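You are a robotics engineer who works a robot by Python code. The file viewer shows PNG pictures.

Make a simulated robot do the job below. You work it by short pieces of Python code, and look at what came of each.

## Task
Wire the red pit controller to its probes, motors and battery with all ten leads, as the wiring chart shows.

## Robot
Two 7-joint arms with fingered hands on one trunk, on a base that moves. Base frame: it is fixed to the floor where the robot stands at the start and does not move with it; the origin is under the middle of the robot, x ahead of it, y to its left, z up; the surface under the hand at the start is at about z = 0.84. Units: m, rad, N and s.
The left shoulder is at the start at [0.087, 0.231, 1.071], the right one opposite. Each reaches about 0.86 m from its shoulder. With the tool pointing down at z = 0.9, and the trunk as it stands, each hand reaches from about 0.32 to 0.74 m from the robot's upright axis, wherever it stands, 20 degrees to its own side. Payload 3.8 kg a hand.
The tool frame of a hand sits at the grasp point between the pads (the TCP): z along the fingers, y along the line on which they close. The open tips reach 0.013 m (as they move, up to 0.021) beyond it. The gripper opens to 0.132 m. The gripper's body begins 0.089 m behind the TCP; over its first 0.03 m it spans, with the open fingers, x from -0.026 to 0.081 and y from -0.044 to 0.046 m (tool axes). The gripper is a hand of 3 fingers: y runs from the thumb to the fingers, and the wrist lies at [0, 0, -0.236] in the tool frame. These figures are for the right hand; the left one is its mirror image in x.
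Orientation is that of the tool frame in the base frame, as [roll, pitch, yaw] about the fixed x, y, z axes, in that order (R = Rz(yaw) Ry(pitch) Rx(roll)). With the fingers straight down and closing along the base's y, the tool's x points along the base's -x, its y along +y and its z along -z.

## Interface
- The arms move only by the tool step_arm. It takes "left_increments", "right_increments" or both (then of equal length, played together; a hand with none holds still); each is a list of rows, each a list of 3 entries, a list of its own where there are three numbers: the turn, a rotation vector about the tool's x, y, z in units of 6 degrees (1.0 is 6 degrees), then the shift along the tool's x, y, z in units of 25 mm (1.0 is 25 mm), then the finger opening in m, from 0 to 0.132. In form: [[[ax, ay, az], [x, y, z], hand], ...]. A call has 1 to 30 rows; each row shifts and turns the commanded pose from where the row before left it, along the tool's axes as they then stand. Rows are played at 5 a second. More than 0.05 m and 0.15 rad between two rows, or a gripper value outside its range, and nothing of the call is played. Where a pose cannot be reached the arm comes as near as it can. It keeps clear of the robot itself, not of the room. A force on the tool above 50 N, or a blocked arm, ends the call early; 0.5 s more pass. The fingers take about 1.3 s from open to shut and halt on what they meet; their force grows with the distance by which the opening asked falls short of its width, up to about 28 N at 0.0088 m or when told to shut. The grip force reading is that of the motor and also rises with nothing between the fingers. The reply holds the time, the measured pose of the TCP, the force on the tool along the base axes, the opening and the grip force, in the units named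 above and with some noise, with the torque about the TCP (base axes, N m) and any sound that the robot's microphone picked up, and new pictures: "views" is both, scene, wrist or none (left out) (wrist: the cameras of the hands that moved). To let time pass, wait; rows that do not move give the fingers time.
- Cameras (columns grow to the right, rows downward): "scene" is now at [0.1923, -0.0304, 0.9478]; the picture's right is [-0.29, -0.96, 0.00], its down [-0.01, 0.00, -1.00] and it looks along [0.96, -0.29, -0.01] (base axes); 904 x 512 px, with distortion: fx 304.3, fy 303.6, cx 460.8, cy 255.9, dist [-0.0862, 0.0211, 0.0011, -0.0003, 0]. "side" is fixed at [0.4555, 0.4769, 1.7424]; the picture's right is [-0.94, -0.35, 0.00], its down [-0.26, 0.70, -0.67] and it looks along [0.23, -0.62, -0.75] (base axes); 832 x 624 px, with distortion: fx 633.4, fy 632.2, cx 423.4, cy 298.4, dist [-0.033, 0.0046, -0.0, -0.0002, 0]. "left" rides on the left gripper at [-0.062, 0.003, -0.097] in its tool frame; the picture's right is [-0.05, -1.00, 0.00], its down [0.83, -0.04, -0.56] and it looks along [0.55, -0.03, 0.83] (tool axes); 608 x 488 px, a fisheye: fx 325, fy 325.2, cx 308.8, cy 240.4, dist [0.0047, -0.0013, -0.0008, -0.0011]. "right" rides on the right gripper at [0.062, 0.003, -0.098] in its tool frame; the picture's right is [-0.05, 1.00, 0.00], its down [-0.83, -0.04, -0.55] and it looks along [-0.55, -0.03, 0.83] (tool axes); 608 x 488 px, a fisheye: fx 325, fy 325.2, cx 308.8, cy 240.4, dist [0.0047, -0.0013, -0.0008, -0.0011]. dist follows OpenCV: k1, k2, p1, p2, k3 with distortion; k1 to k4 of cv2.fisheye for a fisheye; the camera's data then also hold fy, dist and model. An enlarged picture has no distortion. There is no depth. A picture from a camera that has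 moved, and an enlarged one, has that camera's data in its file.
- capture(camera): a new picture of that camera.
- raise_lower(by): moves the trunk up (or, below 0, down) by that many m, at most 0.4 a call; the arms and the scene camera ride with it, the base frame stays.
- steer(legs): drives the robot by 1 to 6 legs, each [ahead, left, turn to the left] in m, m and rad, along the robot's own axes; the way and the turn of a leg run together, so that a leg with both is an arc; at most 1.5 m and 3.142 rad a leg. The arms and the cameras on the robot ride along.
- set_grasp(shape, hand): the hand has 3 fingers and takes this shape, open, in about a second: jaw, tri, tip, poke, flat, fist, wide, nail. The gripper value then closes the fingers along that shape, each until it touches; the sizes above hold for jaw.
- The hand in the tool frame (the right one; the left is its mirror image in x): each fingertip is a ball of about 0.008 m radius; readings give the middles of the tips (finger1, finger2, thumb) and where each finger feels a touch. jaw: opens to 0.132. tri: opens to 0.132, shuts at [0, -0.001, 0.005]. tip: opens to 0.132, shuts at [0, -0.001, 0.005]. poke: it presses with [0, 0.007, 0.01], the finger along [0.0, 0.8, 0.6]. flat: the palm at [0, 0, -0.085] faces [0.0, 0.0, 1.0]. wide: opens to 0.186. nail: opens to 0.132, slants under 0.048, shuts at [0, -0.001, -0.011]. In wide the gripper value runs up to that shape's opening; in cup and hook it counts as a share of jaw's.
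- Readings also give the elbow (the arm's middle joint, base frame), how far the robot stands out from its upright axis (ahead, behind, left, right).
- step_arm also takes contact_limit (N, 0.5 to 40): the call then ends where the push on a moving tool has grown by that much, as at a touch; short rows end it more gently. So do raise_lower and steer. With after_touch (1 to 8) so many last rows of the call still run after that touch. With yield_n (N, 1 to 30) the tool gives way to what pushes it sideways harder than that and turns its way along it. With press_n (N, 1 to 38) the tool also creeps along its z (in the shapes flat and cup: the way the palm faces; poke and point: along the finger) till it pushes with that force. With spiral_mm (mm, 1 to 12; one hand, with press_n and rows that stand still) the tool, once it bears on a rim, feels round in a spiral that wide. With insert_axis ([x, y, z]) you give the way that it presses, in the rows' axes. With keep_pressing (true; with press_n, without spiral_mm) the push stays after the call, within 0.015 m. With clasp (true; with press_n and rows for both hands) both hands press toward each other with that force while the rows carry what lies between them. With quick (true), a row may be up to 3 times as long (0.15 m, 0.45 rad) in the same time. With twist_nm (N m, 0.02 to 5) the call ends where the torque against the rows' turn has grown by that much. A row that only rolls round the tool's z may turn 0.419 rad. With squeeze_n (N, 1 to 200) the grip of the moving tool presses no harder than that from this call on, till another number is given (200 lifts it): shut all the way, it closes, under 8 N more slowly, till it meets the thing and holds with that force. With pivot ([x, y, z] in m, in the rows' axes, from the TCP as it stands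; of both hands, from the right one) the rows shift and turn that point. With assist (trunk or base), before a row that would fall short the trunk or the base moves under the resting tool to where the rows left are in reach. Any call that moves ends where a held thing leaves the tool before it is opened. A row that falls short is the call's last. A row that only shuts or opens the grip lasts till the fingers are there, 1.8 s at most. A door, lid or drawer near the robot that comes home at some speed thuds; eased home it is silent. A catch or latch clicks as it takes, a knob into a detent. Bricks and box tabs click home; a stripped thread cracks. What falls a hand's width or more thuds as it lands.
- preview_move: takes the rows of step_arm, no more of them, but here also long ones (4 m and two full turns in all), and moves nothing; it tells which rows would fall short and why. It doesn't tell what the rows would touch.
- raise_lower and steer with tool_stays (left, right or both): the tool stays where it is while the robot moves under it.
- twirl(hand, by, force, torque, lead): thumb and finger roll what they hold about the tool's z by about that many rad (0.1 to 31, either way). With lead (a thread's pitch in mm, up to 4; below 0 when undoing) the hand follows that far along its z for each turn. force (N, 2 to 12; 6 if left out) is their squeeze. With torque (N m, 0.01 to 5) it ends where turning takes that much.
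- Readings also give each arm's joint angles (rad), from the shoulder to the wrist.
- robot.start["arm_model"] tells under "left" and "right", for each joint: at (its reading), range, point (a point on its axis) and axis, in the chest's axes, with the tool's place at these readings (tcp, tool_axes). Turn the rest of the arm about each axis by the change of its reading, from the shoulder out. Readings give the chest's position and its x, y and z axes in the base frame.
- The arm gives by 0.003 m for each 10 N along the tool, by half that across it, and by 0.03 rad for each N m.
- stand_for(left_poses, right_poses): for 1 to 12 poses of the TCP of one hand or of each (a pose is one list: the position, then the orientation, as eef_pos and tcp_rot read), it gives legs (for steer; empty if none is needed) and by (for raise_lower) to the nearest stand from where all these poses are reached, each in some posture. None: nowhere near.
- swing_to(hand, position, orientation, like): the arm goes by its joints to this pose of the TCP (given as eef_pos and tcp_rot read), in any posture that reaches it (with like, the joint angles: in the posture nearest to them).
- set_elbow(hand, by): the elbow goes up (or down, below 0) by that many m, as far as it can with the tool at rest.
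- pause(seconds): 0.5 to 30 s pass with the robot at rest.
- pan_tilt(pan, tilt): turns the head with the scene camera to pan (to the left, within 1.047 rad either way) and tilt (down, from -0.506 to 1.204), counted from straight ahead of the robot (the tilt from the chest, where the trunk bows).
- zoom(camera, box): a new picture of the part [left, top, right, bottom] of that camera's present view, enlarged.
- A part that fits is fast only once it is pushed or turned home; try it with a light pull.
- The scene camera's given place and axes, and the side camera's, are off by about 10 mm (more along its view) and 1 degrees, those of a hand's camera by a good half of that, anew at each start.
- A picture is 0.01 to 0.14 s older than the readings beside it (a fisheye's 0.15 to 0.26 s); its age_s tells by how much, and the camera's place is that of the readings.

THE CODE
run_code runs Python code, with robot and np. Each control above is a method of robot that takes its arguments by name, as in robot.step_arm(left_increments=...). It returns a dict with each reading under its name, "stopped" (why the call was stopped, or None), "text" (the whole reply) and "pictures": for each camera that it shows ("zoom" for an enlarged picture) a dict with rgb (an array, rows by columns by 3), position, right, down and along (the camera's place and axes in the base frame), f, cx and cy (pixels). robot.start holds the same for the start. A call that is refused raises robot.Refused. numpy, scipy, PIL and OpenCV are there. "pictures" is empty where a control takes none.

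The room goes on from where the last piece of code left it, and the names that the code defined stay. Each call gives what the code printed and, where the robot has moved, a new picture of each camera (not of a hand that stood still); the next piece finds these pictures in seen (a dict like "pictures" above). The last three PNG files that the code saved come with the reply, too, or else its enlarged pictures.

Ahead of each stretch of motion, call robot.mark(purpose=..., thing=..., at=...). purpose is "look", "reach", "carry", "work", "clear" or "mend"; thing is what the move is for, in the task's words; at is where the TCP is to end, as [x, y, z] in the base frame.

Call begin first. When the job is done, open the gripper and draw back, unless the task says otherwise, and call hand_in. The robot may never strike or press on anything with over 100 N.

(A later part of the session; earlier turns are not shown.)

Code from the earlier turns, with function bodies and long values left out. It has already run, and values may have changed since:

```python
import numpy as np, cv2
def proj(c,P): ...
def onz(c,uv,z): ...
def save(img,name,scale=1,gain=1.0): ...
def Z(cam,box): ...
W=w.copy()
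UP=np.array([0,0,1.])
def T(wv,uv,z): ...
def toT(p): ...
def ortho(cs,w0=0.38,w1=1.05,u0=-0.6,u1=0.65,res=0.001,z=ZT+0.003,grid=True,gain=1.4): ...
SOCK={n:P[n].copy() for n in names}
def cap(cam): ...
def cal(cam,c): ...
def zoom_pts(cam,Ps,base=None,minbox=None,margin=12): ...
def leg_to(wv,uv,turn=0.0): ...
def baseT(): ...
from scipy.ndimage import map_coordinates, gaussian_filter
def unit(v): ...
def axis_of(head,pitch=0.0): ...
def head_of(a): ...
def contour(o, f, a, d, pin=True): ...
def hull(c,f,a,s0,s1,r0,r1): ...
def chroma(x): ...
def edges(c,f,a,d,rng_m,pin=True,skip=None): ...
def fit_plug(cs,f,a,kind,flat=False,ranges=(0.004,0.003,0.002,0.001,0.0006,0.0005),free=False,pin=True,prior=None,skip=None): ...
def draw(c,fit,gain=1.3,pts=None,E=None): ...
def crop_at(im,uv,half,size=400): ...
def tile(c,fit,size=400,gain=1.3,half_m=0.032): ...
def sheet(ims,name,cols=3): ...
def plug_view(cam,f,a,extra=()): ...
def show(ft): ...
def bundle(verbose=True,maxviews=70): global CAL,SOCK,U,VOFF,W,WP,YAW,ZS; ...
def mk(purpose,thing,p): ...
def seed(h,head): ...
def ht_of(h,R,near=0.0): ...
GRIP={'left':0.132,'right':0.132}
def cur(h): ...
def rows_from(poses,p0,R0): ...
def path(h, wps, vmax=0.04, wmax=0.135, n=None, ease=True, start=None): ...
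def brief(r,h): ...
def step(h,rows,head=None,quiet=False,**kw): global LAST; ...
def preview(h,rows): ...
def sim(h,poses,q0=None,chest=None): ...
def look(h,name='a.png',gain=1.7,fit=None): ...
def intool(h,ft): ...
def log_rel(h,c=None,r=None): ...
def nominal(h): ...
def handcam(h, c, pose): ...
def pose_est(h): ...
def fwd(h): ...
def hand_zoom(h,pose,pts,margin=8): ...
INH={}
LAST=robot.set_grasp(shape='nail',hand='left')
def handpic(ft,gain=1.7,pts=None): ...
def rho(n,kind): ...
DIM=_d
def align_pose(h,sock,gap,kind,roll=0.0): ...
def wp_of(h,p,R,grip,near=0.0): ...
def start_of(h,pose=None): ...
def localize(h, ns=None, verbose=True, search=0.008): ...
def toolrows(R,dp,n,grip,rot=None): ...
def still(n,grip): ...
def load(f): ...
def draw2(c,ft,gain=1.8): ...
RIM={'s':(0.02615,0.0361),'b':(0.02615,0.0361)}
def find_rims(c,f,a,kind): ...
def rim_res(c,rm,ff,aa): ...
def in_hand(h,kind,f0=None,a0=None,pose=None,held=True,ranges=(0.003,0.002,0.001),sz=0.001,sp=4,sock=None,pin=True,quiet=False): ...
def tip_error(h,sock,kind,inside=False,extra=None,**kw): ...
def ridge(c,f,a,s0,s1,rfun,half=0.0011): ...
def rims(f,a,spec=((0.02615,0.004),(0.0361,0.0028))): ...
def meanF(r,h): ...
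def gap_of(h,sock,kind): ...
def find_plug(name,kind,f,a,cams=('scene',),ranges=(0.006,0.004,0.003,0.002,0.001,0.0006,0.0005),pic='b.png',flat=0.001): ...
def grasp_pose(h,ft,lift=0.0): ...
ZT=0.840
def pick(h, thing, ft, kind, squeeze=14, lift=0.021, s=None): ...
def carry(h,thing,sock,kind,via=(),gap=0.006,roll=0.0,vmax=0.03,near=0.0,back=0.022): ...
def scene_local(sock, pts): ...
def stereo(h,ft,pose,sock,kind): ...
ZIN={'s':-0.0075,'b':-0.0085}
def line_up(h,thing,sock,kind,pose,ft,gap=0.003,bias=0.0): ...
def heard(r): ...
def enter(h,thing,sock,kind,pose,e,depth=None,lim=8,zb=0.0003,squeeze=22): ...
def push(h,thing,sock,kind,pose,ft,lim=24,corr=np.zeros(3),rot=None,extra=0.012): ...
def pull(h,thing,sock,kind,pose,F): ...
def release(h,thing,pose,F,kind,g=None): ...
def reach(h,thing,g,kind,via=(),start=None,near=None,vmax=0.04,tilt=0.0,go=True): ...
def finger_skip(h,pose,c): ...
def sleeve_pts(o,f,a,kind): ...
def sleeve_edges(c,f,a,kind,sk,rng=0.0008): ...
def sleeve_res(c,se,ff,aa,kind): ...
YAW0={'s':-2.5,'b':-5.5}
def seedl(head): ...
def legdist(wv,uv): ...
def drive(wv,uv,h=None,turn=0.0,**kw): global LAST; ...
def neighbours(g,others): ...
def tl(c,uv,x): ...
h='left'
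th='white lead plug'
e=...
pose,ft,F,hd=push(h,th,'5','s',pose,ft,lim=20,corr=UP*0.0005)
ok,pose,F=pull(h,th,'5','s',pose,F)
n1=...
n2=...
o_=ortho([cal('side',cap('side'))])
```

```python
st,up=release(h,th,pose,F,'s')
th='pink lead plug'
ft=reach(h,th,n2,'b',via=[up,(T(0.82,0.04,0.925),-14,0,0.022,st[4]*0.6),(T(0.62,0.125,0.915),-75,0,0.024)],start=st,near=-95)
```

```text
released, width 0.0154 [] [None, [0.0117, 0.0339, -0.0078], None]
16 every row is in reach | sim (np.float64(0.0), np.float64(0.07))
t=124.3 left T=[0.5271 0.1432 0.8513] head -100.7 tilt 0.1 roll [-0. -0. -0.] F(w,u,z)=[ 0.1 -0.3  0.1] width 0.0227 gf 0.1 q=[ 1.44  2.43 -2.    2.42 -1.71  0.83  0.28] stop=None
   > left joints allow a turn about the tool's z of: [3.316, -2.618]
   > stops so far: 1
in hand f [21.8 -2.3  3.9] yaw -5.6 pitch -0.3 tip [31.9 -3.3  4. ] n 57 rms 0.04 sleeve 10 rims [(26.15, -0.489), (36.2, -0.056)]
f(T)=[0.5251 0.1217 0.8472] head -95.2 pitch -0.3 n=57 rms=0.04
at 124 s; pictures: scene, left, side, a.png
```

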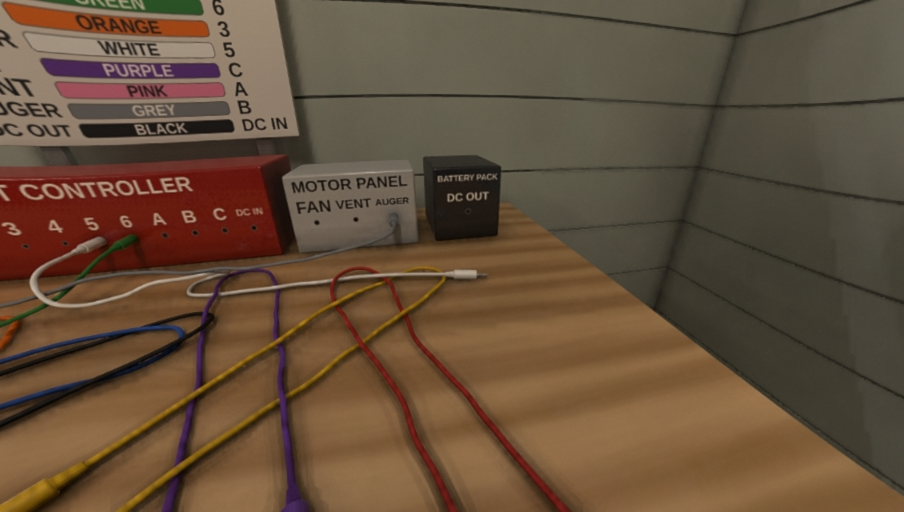

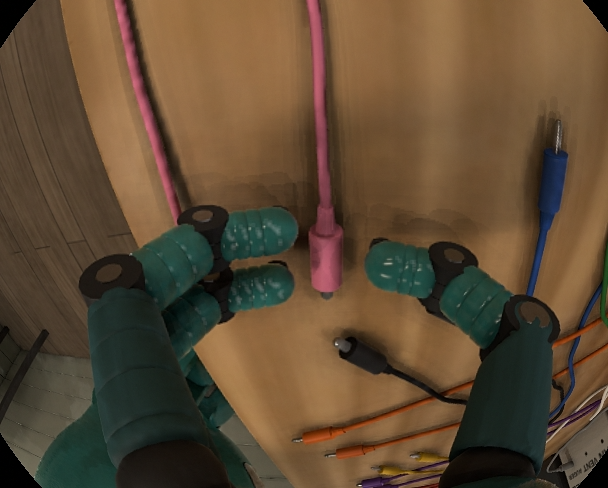

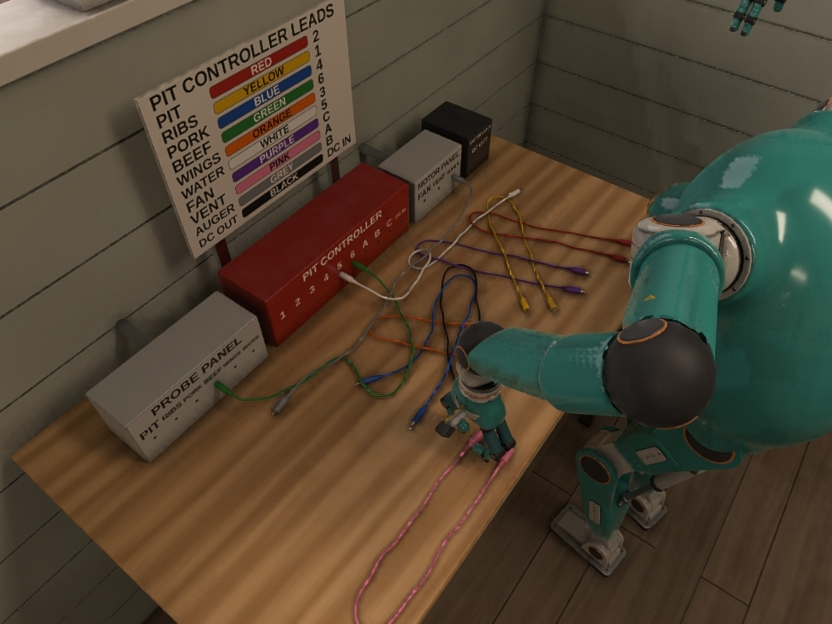

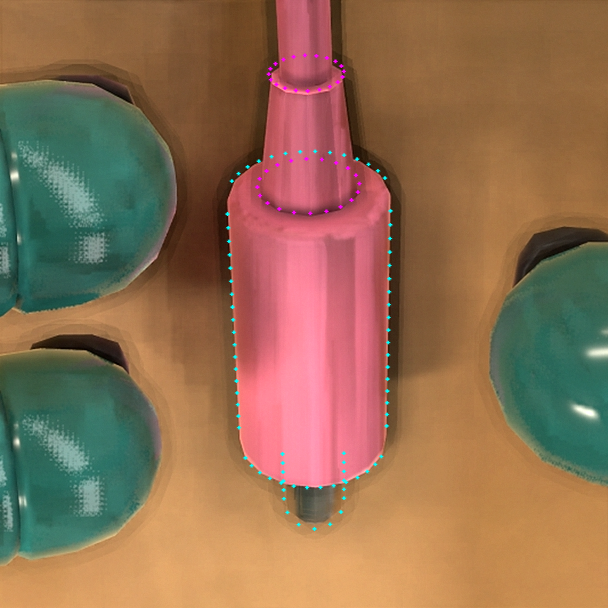

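```python
GRIP[h]=0.019
x=pick(h,th,ft,'b',squeeze=12,press=3)
```

```text
t=126.1 left T=[0.5254 0.1421 0.8365] head -100.7 tilt 0.0 roll [-0. -0.  0.] F(w,u,z)=[-0.5  0.3  2.9] width 0.0189 gf 0.0 q=[ 1.43  2.39 -2.05  2.41 -1.76  0.78  0.32] stop=None
   > left_mean force: [0.77, 0.24, 1.68]
   > left_touch: [[-0.0115, 0.0169, -0.0033], [0.011, 0.0161, -0.0024], [-0.0002, -0.0187, -0.0034]]
   > right_mean force: [0.3, 0.11, -0.06]
   > left joints allow a turn about the tool's z of: [3.316, -2.618]
   > stops so far: 1
t=127.2 left T=[0.5241 0.1434 0.837 ] head -100.7 tilt -0.0 roll [-0.1  0.   0. ] F(w,u,z)=[-0.1  0.6  2.3] width 0.0077 gf 12.4 q=[ 1.42  2.39 -2.05  2.41 -1.76  0.78  0.32] stop=None
   > left_mean force: [-0.68, 0.36, 3.14]
   > left_touch: [[-0.011, 0.0049, -0.0086], [0.0112, 0.0062, -0.009], [0.001, -0.0068, -0.0113]]
   > right_mean force: [-0.34, -0.24, -0.02]
   > left joints allow a turn about the tool's z of: [3.316, -2.618]
   > stops so far: 1
in hand f [22.3 -4.1 -9.8] yaw -5.4 pitch -0.4 tip [32.4 -5.  -9.7] n 28 rms 0.03 sleeve 3 rims [(26.05, -0.397), (36.15, -0.058)]
t=128.2 left T=[0.5252 0.1429 0.8561] head -100.7 tilt -0.0 roll [-0.  0.  0.] F(w,u,z)=[-0.4  1.1  0.4] width 0.0068 gf 12.2 q=[ 1.42  2.45 -1.97  2.43 -1.68  0.84  0.26] stop=None
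   > left_touch: [[-0.0119, 0.0041, -0.0114], [0.011, 0.0052, -0.0103], [0.0012, -0.006, -0.0111]]
   > left joints allow a turn about the tool's z of: [3.142, -2.793]
   > stops so far: 1
in hand f [18.  -3.2  2. ] yaw -5.5 pitch -27.4 tip [26.9 -4.2  6.7] n 13 rms 0.12 sleeve 5 rims [(26.15, -0.299), (36.1, -0.009)]
at 128 s; pictures: scene, left, side, a.png
```

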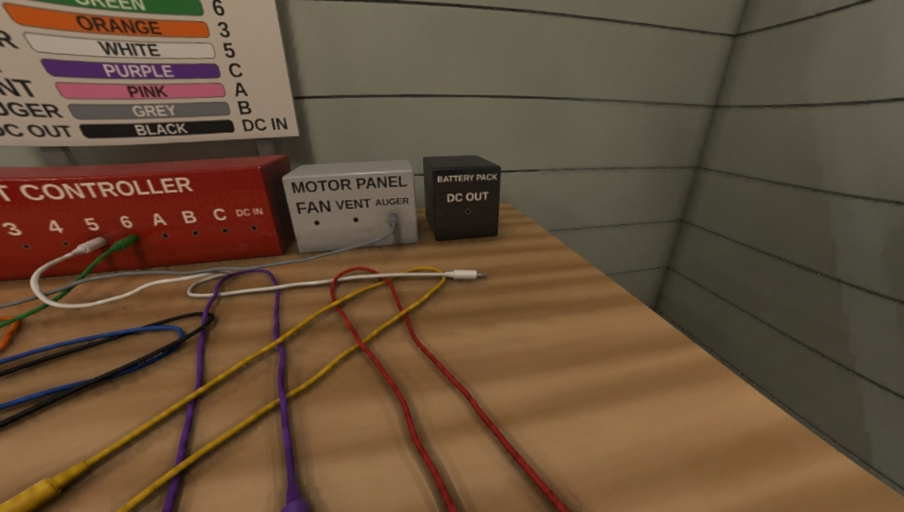

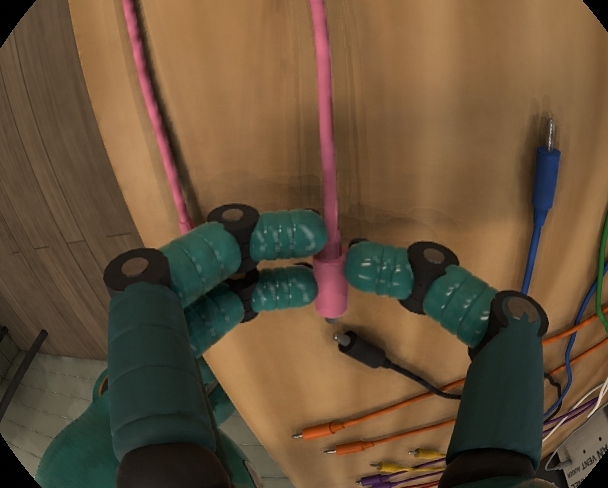

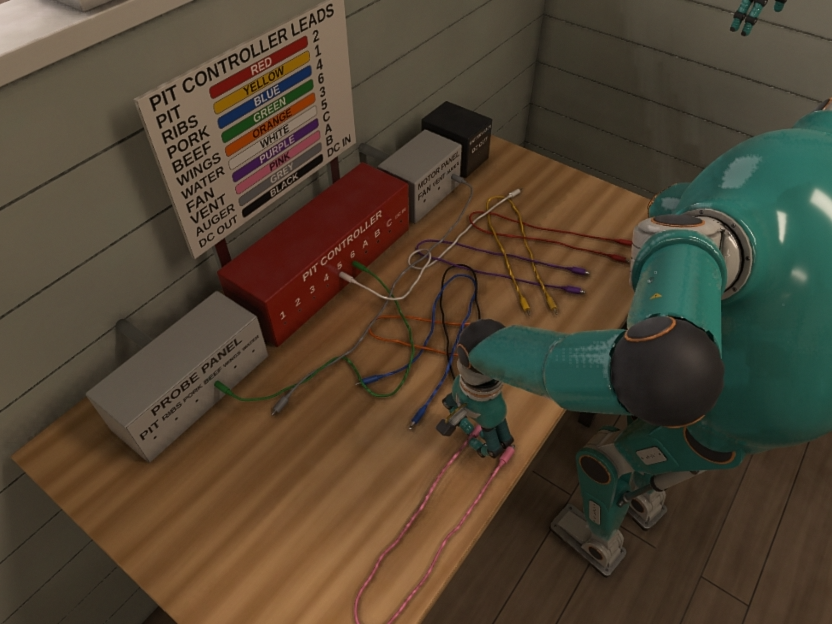

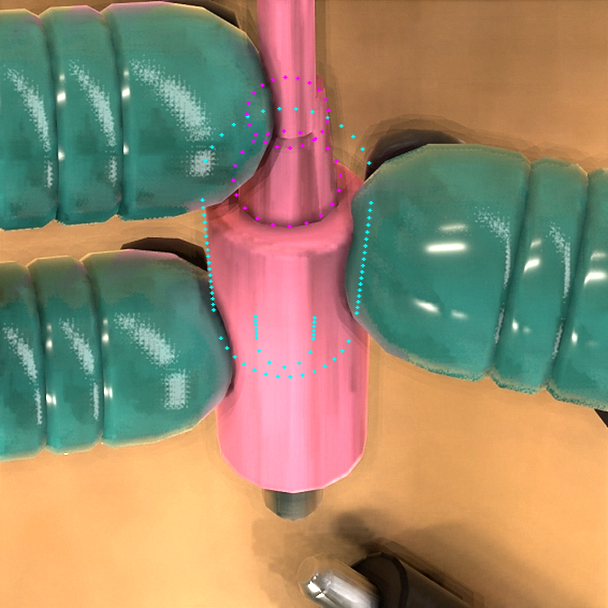

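```python
def hand_fit(h,kind,pose=None,sock=None,f0=None,a0=None,**kw):
    pose=pose or pose_est(h); fw=fwd(h); best=None
    if f0 is None: f0=fw*0.0222+np.array([0,-0.0035,ZIN[kind]-0.0005]); a0=unit(fw+[0,np.radians(YAW0[kind]),0])
    f,a=pose[0]+pose[1]@f0,pose[1]@a0; pic=hand_zoom(h,pose,[f+a*0.02,f-a*0.041,f+pose[1][:,1]*0.011,f-pose[1][:,1]*0.011],margin=4)
    for dx in (0,0.0015,-0.0015,0.003):
        for rg in ((0.002,0.001),(0.001,)):
            try: x=in_hand(h,kind,f0+fw*dx,a0,pose=pose,ranges=rg,quiet=True,pic=pic,sock=sock,**kw)
            except Exception as ex: continue
            sc=sum(e[3] for e in x['E'][0])*np.exp(-x['rms']/0.3)*(0.3 if abs(x['at'][2])>0.2 else 1)
            if best is None or sc>best[0]: best=(sc,x)
    x=best[1]; print('in hand f',np.round(x['ft']*1e3,1),'yaw %.1f pitch %.1f'%(np.degrees(np.arcsin(x['at'][1])),-np.degrees(np.arcsin(x['at'][2]))),'n',x['n'],'rms %.2f'%x['rms']); return x
x=hand_fit(h,'b'); save(draw2(x['cs'][0],x),'a.png')
s2=cal('side',zoom_pts('side',[x['f']+UP*0.02,x['f']-x['a']*0.04])); save(draw(s2,x,1.6),'b.png')
```

```text
in hand f [18.8 -3.4  0.8] yaw -5.8 pitch -24.3 n 11 rms 0.11
at 128 s; pictures: a.png, b.png
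```

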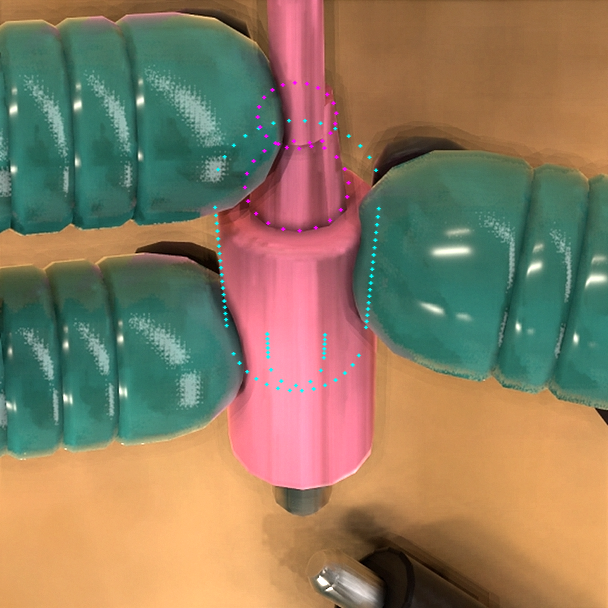

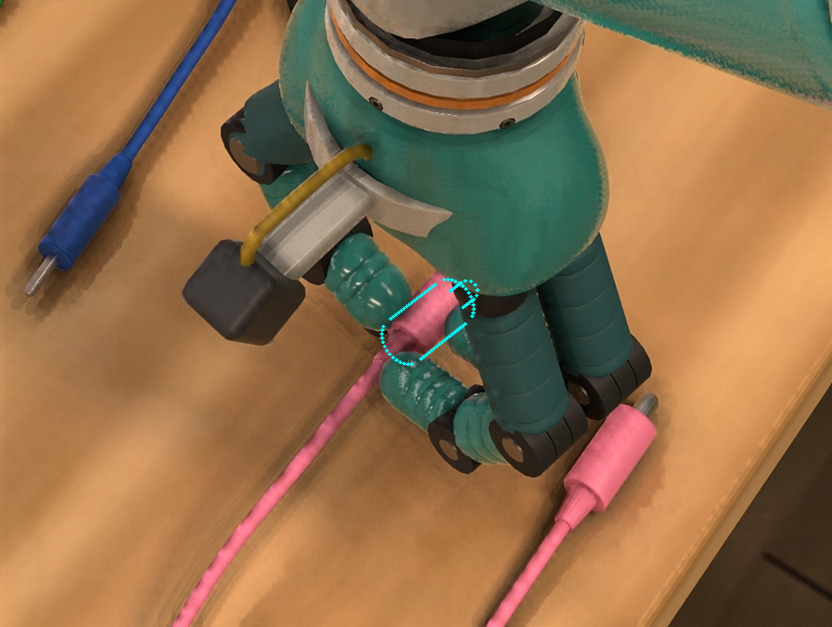

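```python
pose=pose_est(h); f0=np.array([0.0223,-0.0041,-0.0098]); a0=unit([1,-0.095,0])
f,a=pose[0]+pose[1]@f0,pose[1]@a0; pic=hand_zoom(h,pose,[f+a*0.02,f-a*0.041,f+pose[1][:,1]*0.011,f-pose[1][:,1]*0.011],margin=4)
E=edges(pic,f,a,DIM['b'],0.002,False,finger_skip(h,pose,pic)); print([(e[0],round(e[3],2)) for e in E])
im=draw(pic,dict(f=f,a=a,d=DIM['b']),1.0)
for e in E: cv2.circle(im,(int(e[1][0]),int(e[1][1])),2,(0,0,255),-1)
save(im,'a.png',1.5)
print(pic['rgb'][440,300],pic['rgb'][470,300],pic['rgb'][500,240],pic['rgb'][440,400],pic['rgb'][300,300])
```

```text
[(0, 1), (1, 1), (2, 1), (3, 1), (4, 1), (15, 1), (16, 1), (17, 1), (29, 1), (30, 1), (31, 1), (32, 1), (33, 1), (34, 1), (35, 1), (36, 1), (37, 1), (38, 1), (39, 1), (46, 1), (47, 1), (48, 1), (49, 1)]
[174  90 106] [173  90 107] [143 105  68] [123  88  53] [149  78  92]
at 128 s; pictures: a.png
```

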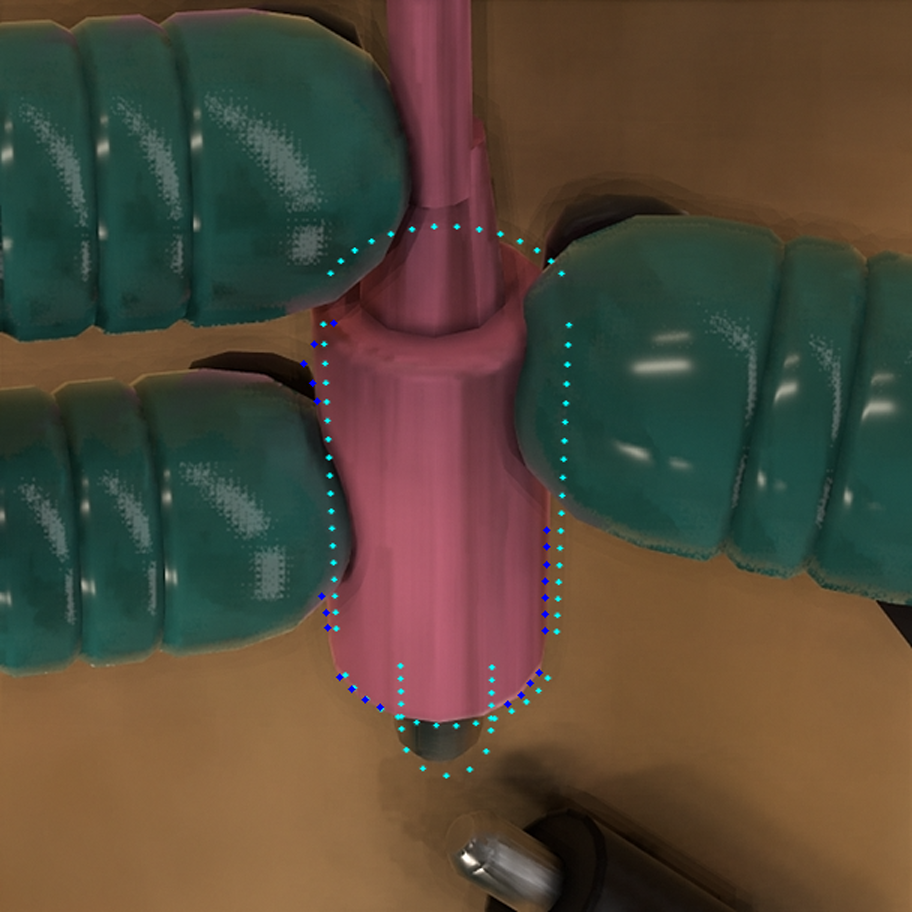

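```python
src='''
def find_rims(c,f,a,kind):
    out=[]; s1,s2=RIM[kind]; o1=0
    ss,pr,e1=ridge(c,f,a,s1-0.003,s1+0.003,0.004); d=pr-gaussian_filter(pr,25); j=int(np.argmin(d[8:-8]))+8
    if d[j]<-0.04: out.append((s1,0.004,proj(c,f-a*ss[j]+e1*0.004)[0],ss[j],float(d[j]))); o1=ss[j]-s1
    ss,pr,e1=ridge(c,f,a,s2-0.0035,s2+0.0035,0.0028); gr=np.gradient(gaussian_filter(pr,2)); j=int(np.argmin(gr[4:-4]))+4
    if gr[j]<-0.012 and abs(ss[j]-s2-o1)<0.0005: out.append((s2,0.0028,proj(c,f-a*ss[j]+e1*0.0028)[0],ss[j],float(gr[j])))
    return out
def hand_fit(h,kind,pose=None,sock=None,f0=None,a0=None,**kw):
    pose=pose or pose_est(h); fw=fwd(h); best=None
    if f0 is None: f0=fw*0.0222+np.array([0,-0.0035,ZIN[kind]-0.0005]); a0=unit(fw+[0,np.radians(YAW0[kind]),0])
    f,a=pose[0]+pose[1]@f0,pose[1]@a0; pic=hand_zoom(h,pose,[f+a*0.02,f-a*0.041,f+pose[1][:,1]*0.011,f-pose[1][:,1]*0.011],margin=4)
    for dx in (0,0.0015,-0.0015,0.003):
        for rg in ((0.002,0.001),(0.001,)):
            try: x=in_hand(h,kind,f0+fw*dx,a0,pose=pose,ranges=rg,quiet=True,pic=pic,sock=sock,**kw)
            except Exception as ex: continue
            sc=sum(e[3] for e in x['E'][0])*np.exp(-x['rms']/0.3)*(0.3 if abs(x['at'][2])>0.2 else 1)
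            if best is None or sc>best[0]: best=(sc,x)
    x=best[1]; print('in hand f',np.round(x['ft']*1e3,1),'yaw %.1f pitch %.1f'%(np.degrees(np.arcsin(x['at'][1])),-np.degrees(np.arcsin(x['at'][2]))),'n',x['n'],'rms %.2f'%x['rms']); return x
'''
open('lib18.py','w').write(src); exec(src)
x=hand_fit(h,'b'); save(draw2(x['cs'][0],x),'a.png'); INH[h]=(x['ft'],x['at'])
s2=cal('side',zoom_pts('side',[x['f']+UP*0.02,x['f']-x['a']*0.04])); save(draw(s2,x,1.6),'b.png')
```

```text
in hand f [23.2 -3.7 -8.6] yaw -5.8 pitch -0.7 n 27 rms 0.06
at 128 s; pictures: a.png, b.png
```

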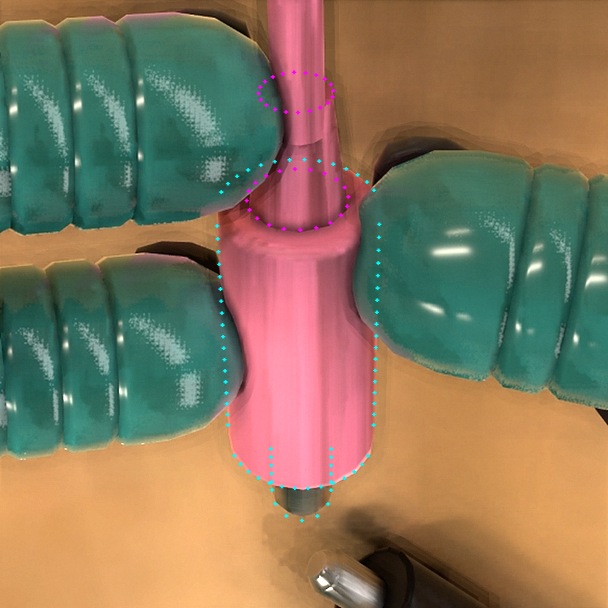

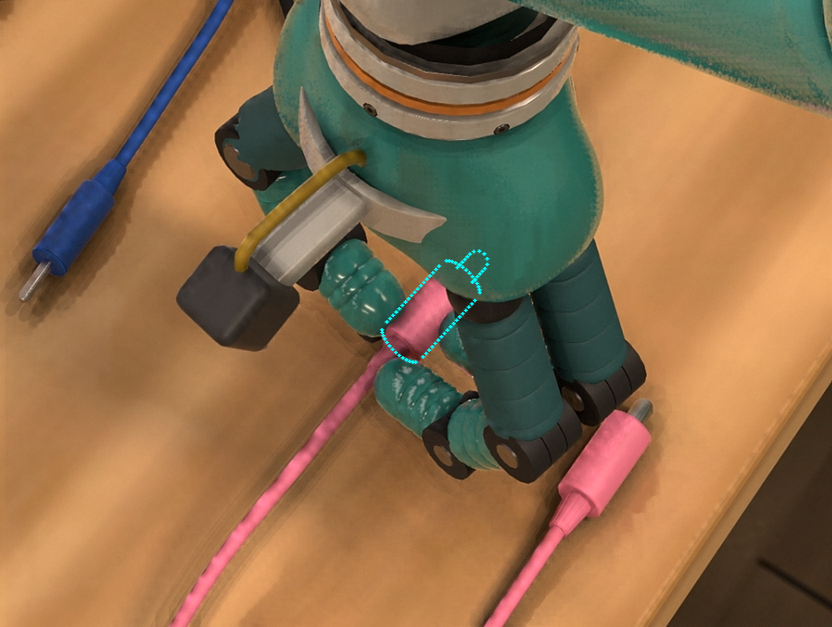

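```python
p_,R_=align_pose(h,'A',0.006,'b',12); e_=wp_of(h,p_,R_,0.0); print(toT(p_),e_[1:])
via=[(T(0.55,0.125,0.90),-92,0,0.0),(T(0.68,0.03,0.925),-50,0,0.0,e_[4]*0.5),(T(0.80,-0.048,0.91),-12,0,0.0,e_[4])]
out=carry(h,th,'A','b',via=via,roll=12)
if out: pose,ft,e=out; dv=stereo(h,ft,pose,'A','b')
```

```text
[ 0.8701 -0.0555  0.8758] (np.float64(-5.947227455523766), np.float64(-0.5917680190309131), 0.0, array([ 0.2089,  0.0002, -0.0021]))
17 every row is in reach | sim (np.float64(0.0), np.float64(0.06))
t=131.9 left T=[ 0.8693 -0.0541  0.8773] head -5.8 tilt -0.7 roll [12.   0.  -0.1] F(w,u,z)=[ 0.  -0.5 -1. ] width 0.0067 gf 12.0 q=[ 1.62  1.22 -1.51  1.52 -1.6   1.44  2.35] stop=None
   > left_touch: [[-0.011, 0.0038, -0.011], [0.0107, 0.0049, -0.0106], [0.001, -0.006, -0.0106]]
   > left joints allow a turn about the tool's z of: [5.236, -0.524]
   > stops so far: 1
localize ['2', '3', '4', 'DCIN'] shift [ 0.3 -0.6  0.5] res 0.1
in hand f [22.8 -3.6 -8.7] yaw -5.7 pitch -0.8 tip [32.9 -4.6 -8.6] n 29 rms 0.03 sleeve 5 rims [(26.05, -0.577), (36.2, -0.032)]
tip - socket (w,u,z) mm [-6.5  0.6  2.2] face gap 16.7 head 0.1 pitch -0.2
scene off [0.  0.3] depth along the hand camera ray (mm): [0.7]
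at 132 s; pictures: scene, left, side, a.png, b.png
```

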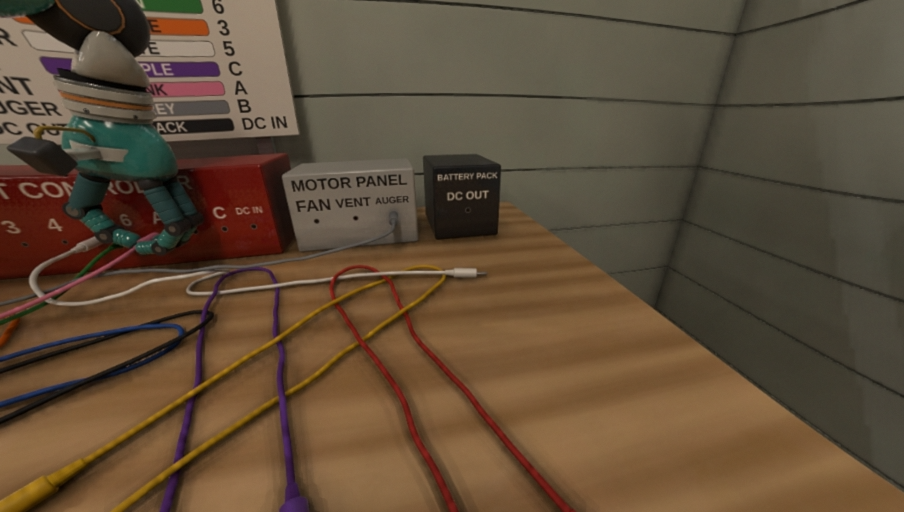

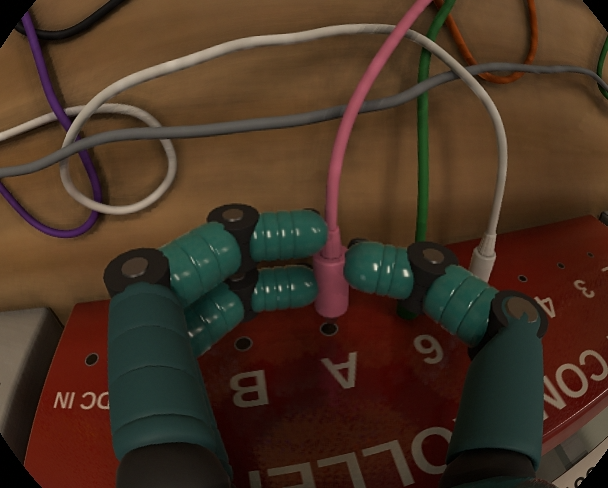

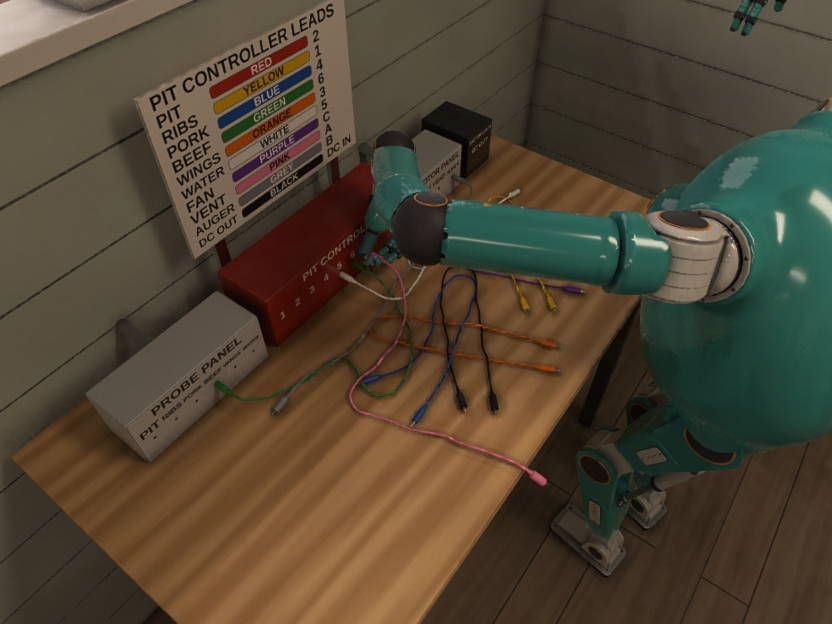

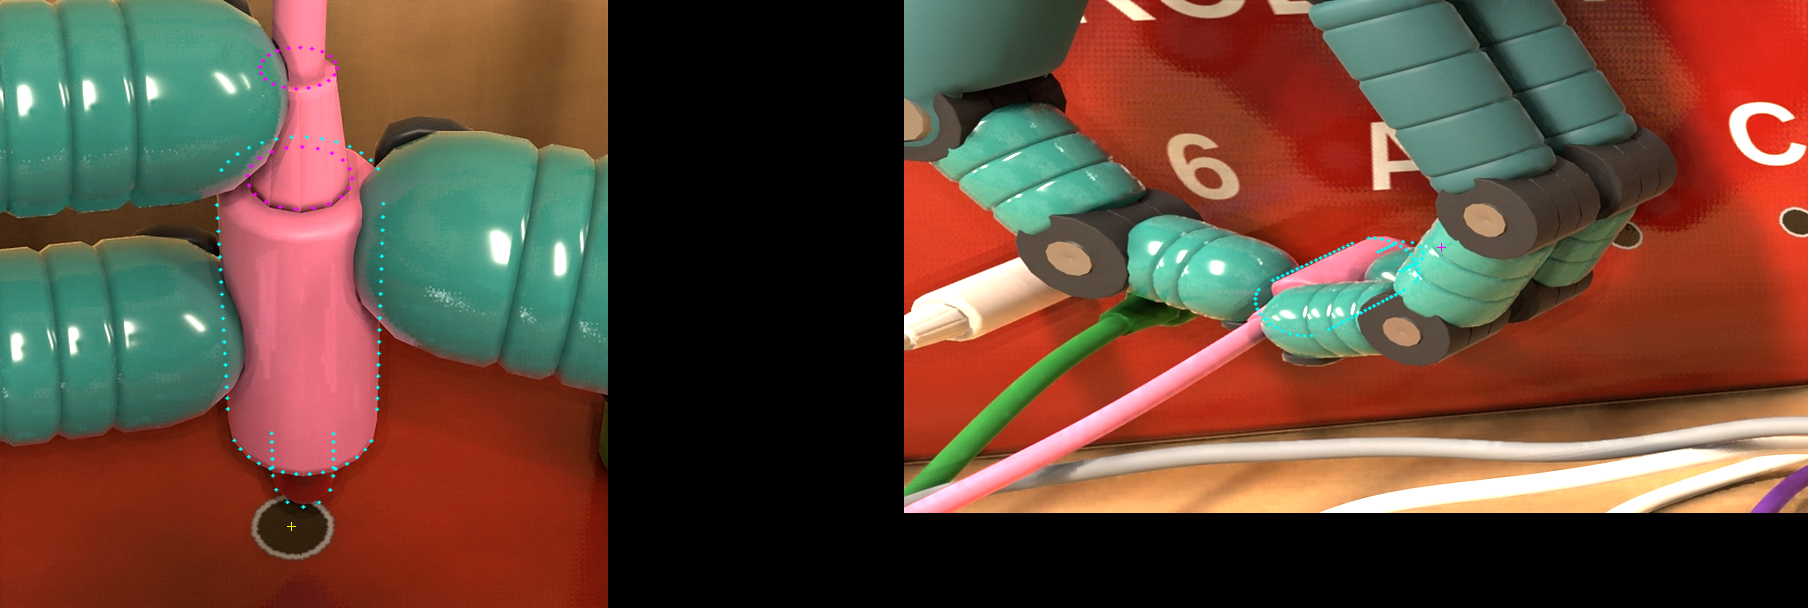

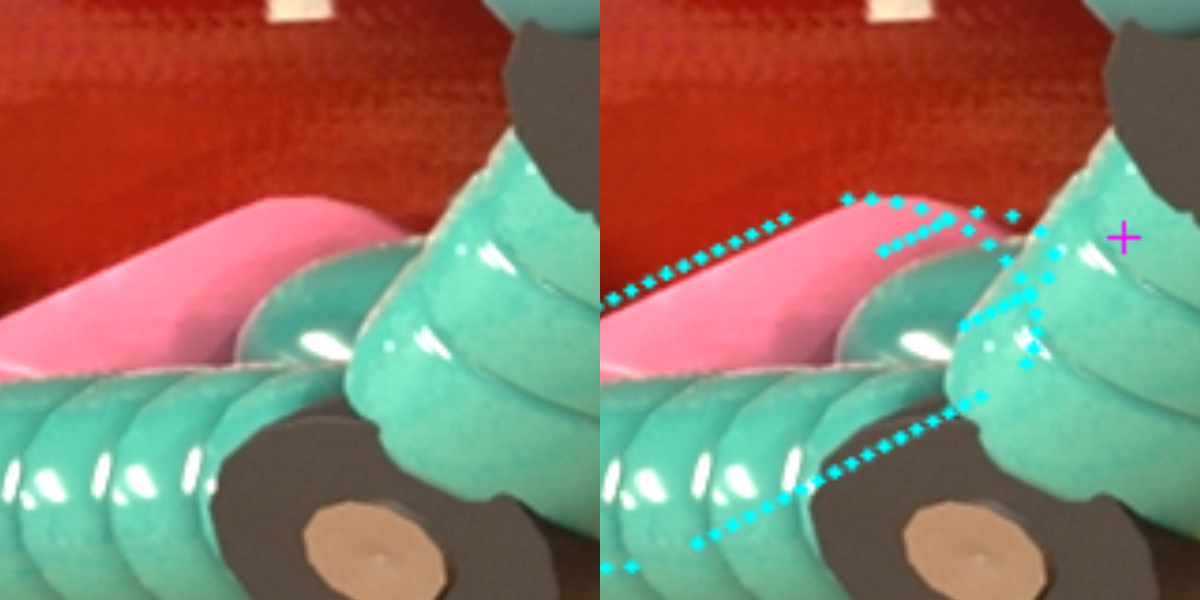

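```python
sd=cal('side',cap('side')); q=onz(sd,[(540,479),(530,472),(500,459)],ZT+0.006); print(toT(q))
z=cal('side',Z('side',[470,420,600,518])); save(z['rgb'],'b.png',1,1.3)
save(ortho([sd],w0=0.33,u0=-0.35,u1=0.45,res=0.0008),'a.png')
```

```text
[[0.4085 0.1373 0.846 ]
 [0.4267 0.1363 0.846 ]
 [0.4755 0.1451 0.846 ]]
at 132 s; pictures: b.png, a.png
```

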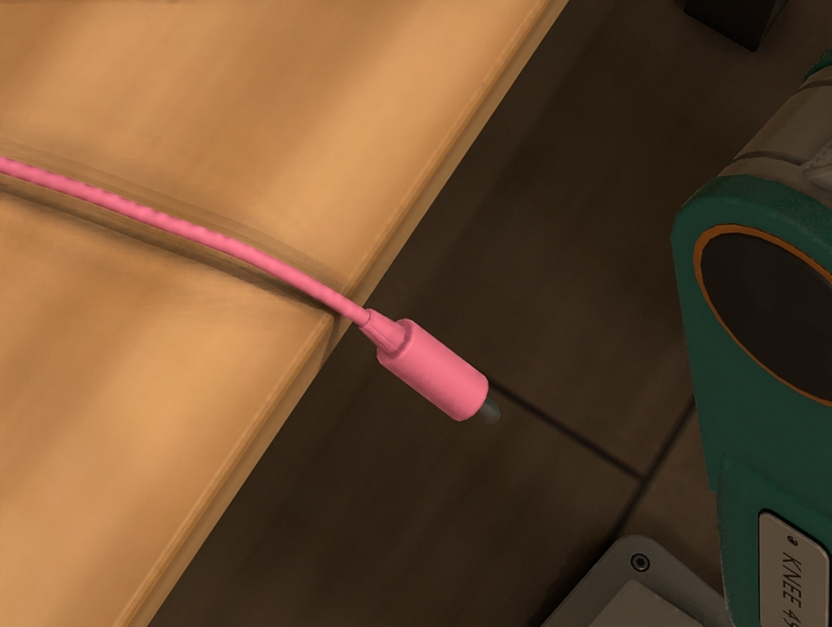

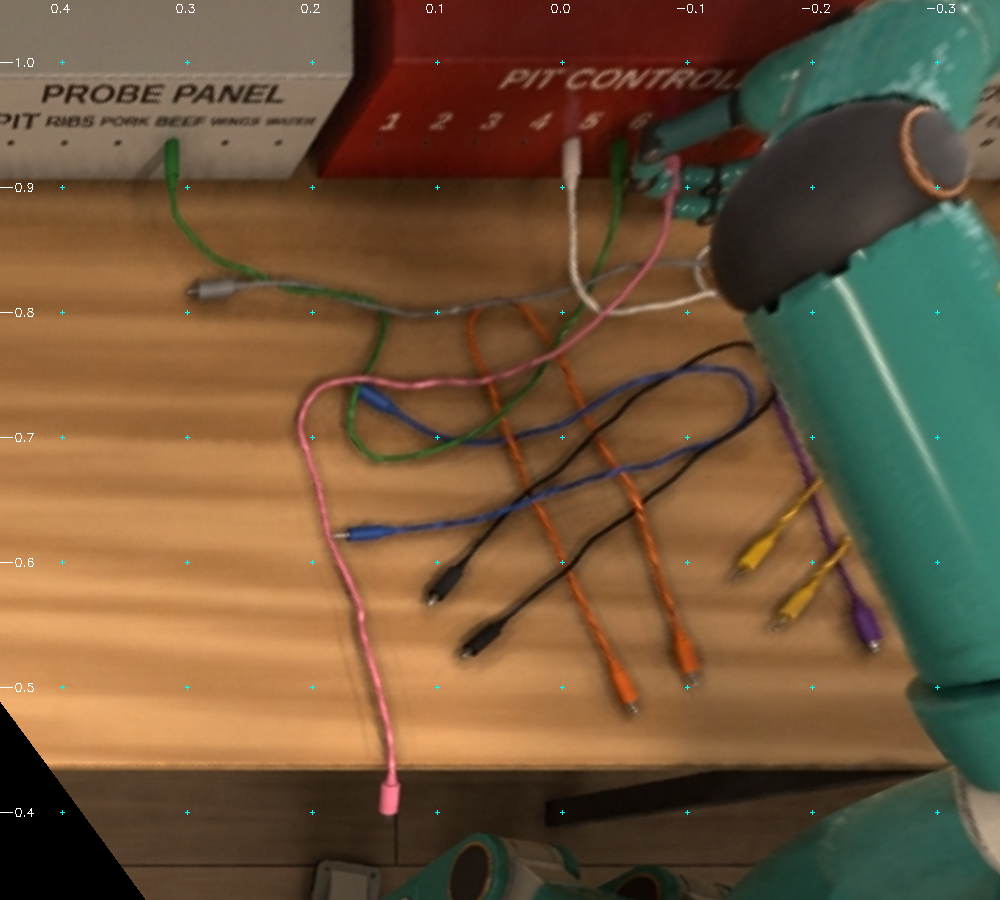

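```python
pose,ft,e=line_up(h,th,'A','b',pose,ft,gap=0.0035,bias=0.0005)
if np.hypot(e[1],e[2]-0.0005)<0.0012:
    pose,ft,e,F=enter(h,th,'A','b',pose,e,zb=0.0006); print(LAST['left_touch'])
```

```text
localize ['2', '3', '4', 'DCIN'] shift [ 0.6 -1.1  0.6] res 0.0
in hand f [22.7 -3.6 -8.8] yaw -5.7 pitch -0.9 tip [32.8 -4.6 -8.6] n 29 rms 0.04 sleeve 5 rims [(26.05, -0.579), (36.2, -0.032)]
tip - socket (w,u,z) mm [-3.4 -0.3 -0.2] face gap 13.6 head 0.1 pitch -0.2
entered: F [-5.  -0.   0.5] tq [ 0.   -0.04 -0.02] gf 22.3 [] 
localize ['3', '4', 'DCIN'] shift [ 1.6 -0.8  0.5] res 0.1
in hand f [23.  -3.5 -8.5] yaw -5.0 pitch 0.5 tip [33.1 -4.4 -8.6] n 17 rms 0.02 sleeve 5 rims [(26.05, -0.605), (36.2, -0.023)]
tip - socket (w,u,z) mm [4.  0.  0.2] face gap 6.1 head -1.0 pitch 1.0
[[-0.0115, 0.004, -0.0102], [0.0112, 0.0052, -0.0095], [0.0004, -0.0062, -0.0118]]
at 134 s; pictures: scene, left, side, a.png
```

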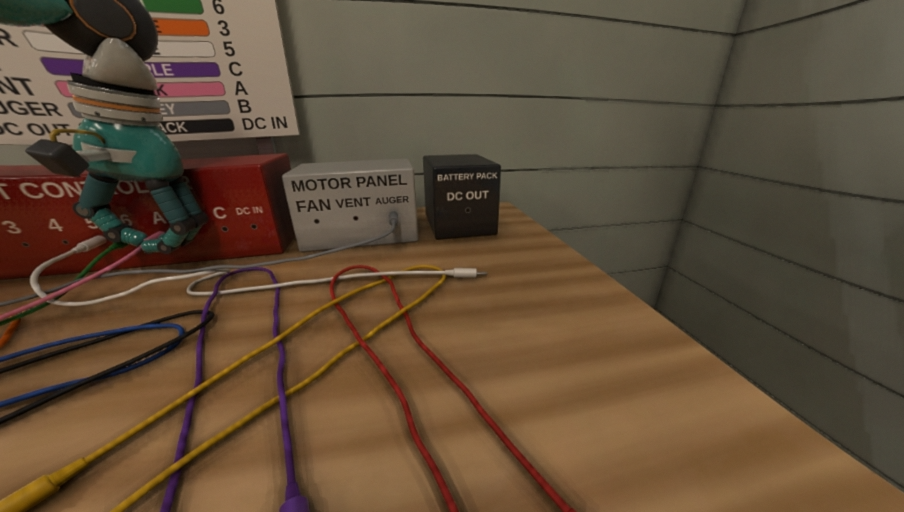

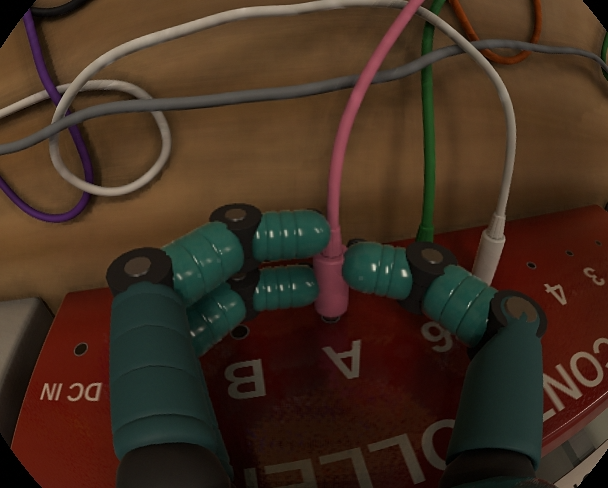

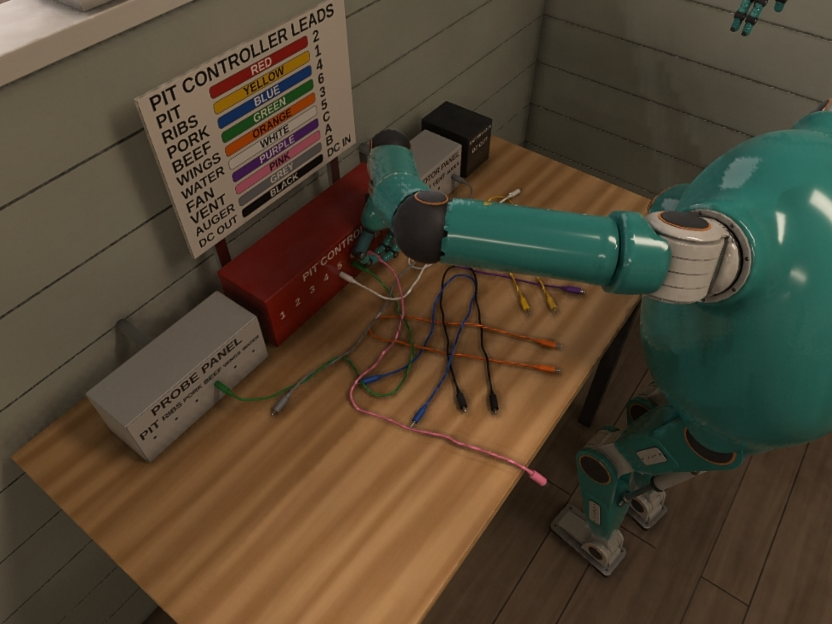

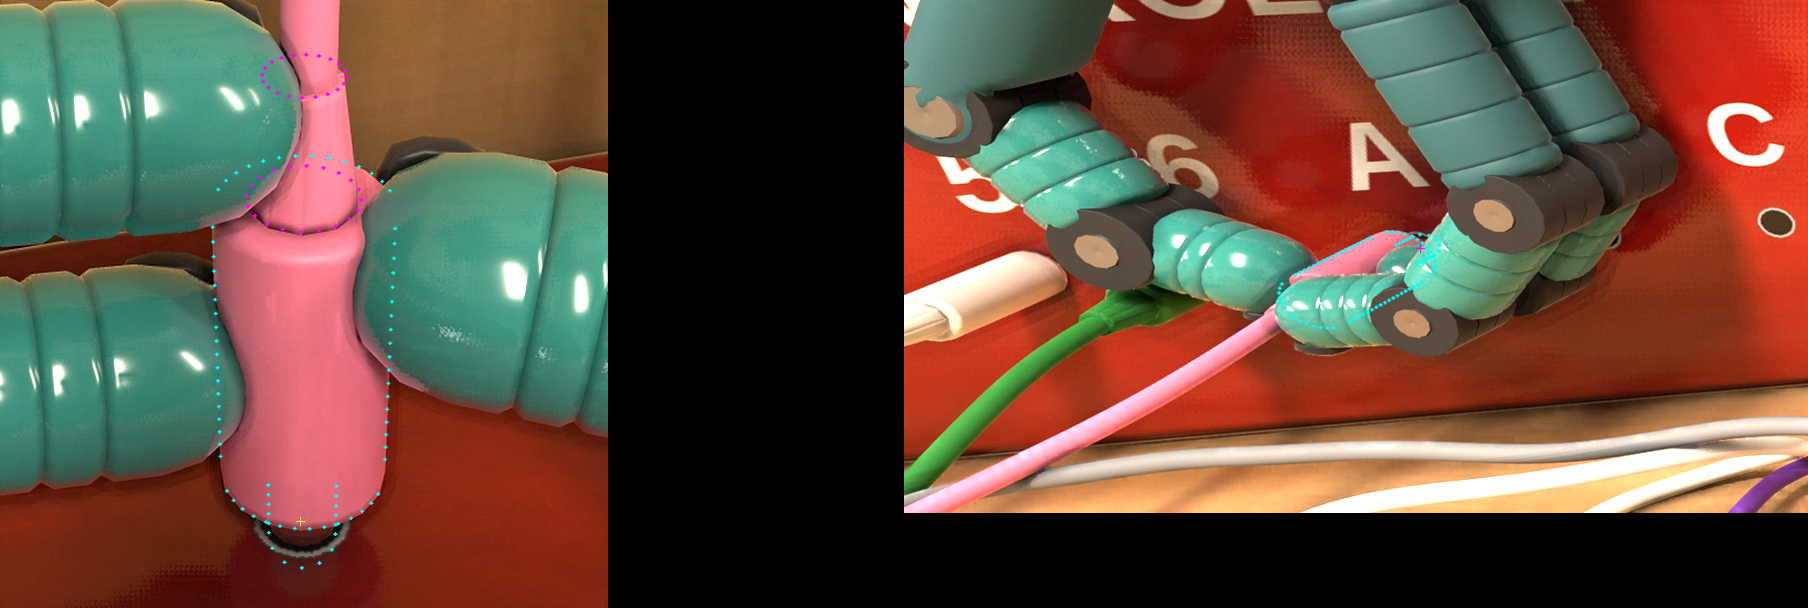

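```python
pose,ft,F,hd=push(h,th,'A','b',pose,ft,lim=20,corr=UP*0.0005)
if hd and (SOCK['A']-ft['f'])@W<0.0012: ok,pose,F=pull(h,th,'A','b',pose,F); print(ok)
```

```text
pushed: F [-8.2  0.2  1.3] tq [ 0.   -0.11  0.01] gf 22.0 ['heard: snap'] stopped in row 9 (left hand): the force on the tool changed  [[-0.0114, 0.0044, -0.0101], [0.0108, 0.0053, -0.0104], [0.0009, -0.0056, -0.0109]]
localize ['3', '4', 'DCIN'] shift [ 1.2 -0.   0.6] res 0.0
in hand f [22.  -3.6 -8.8] yaw -5.7 pitch 0.5 tip [32.1 -4.6 -8.9] n 18 rms 0.02 sleeve 5 rims [(26.05, -0.602), (36.2, -0.024)]
tip - socket (w,u,z) mm [10.  -0.1  0.2] face gap 0.1 head -0.3 pitch 0.8
pull F [ 4.3  0.1 -0.1] gap 0.1 []
True
at 138 s; pictures: scene, left, side, a.png
```

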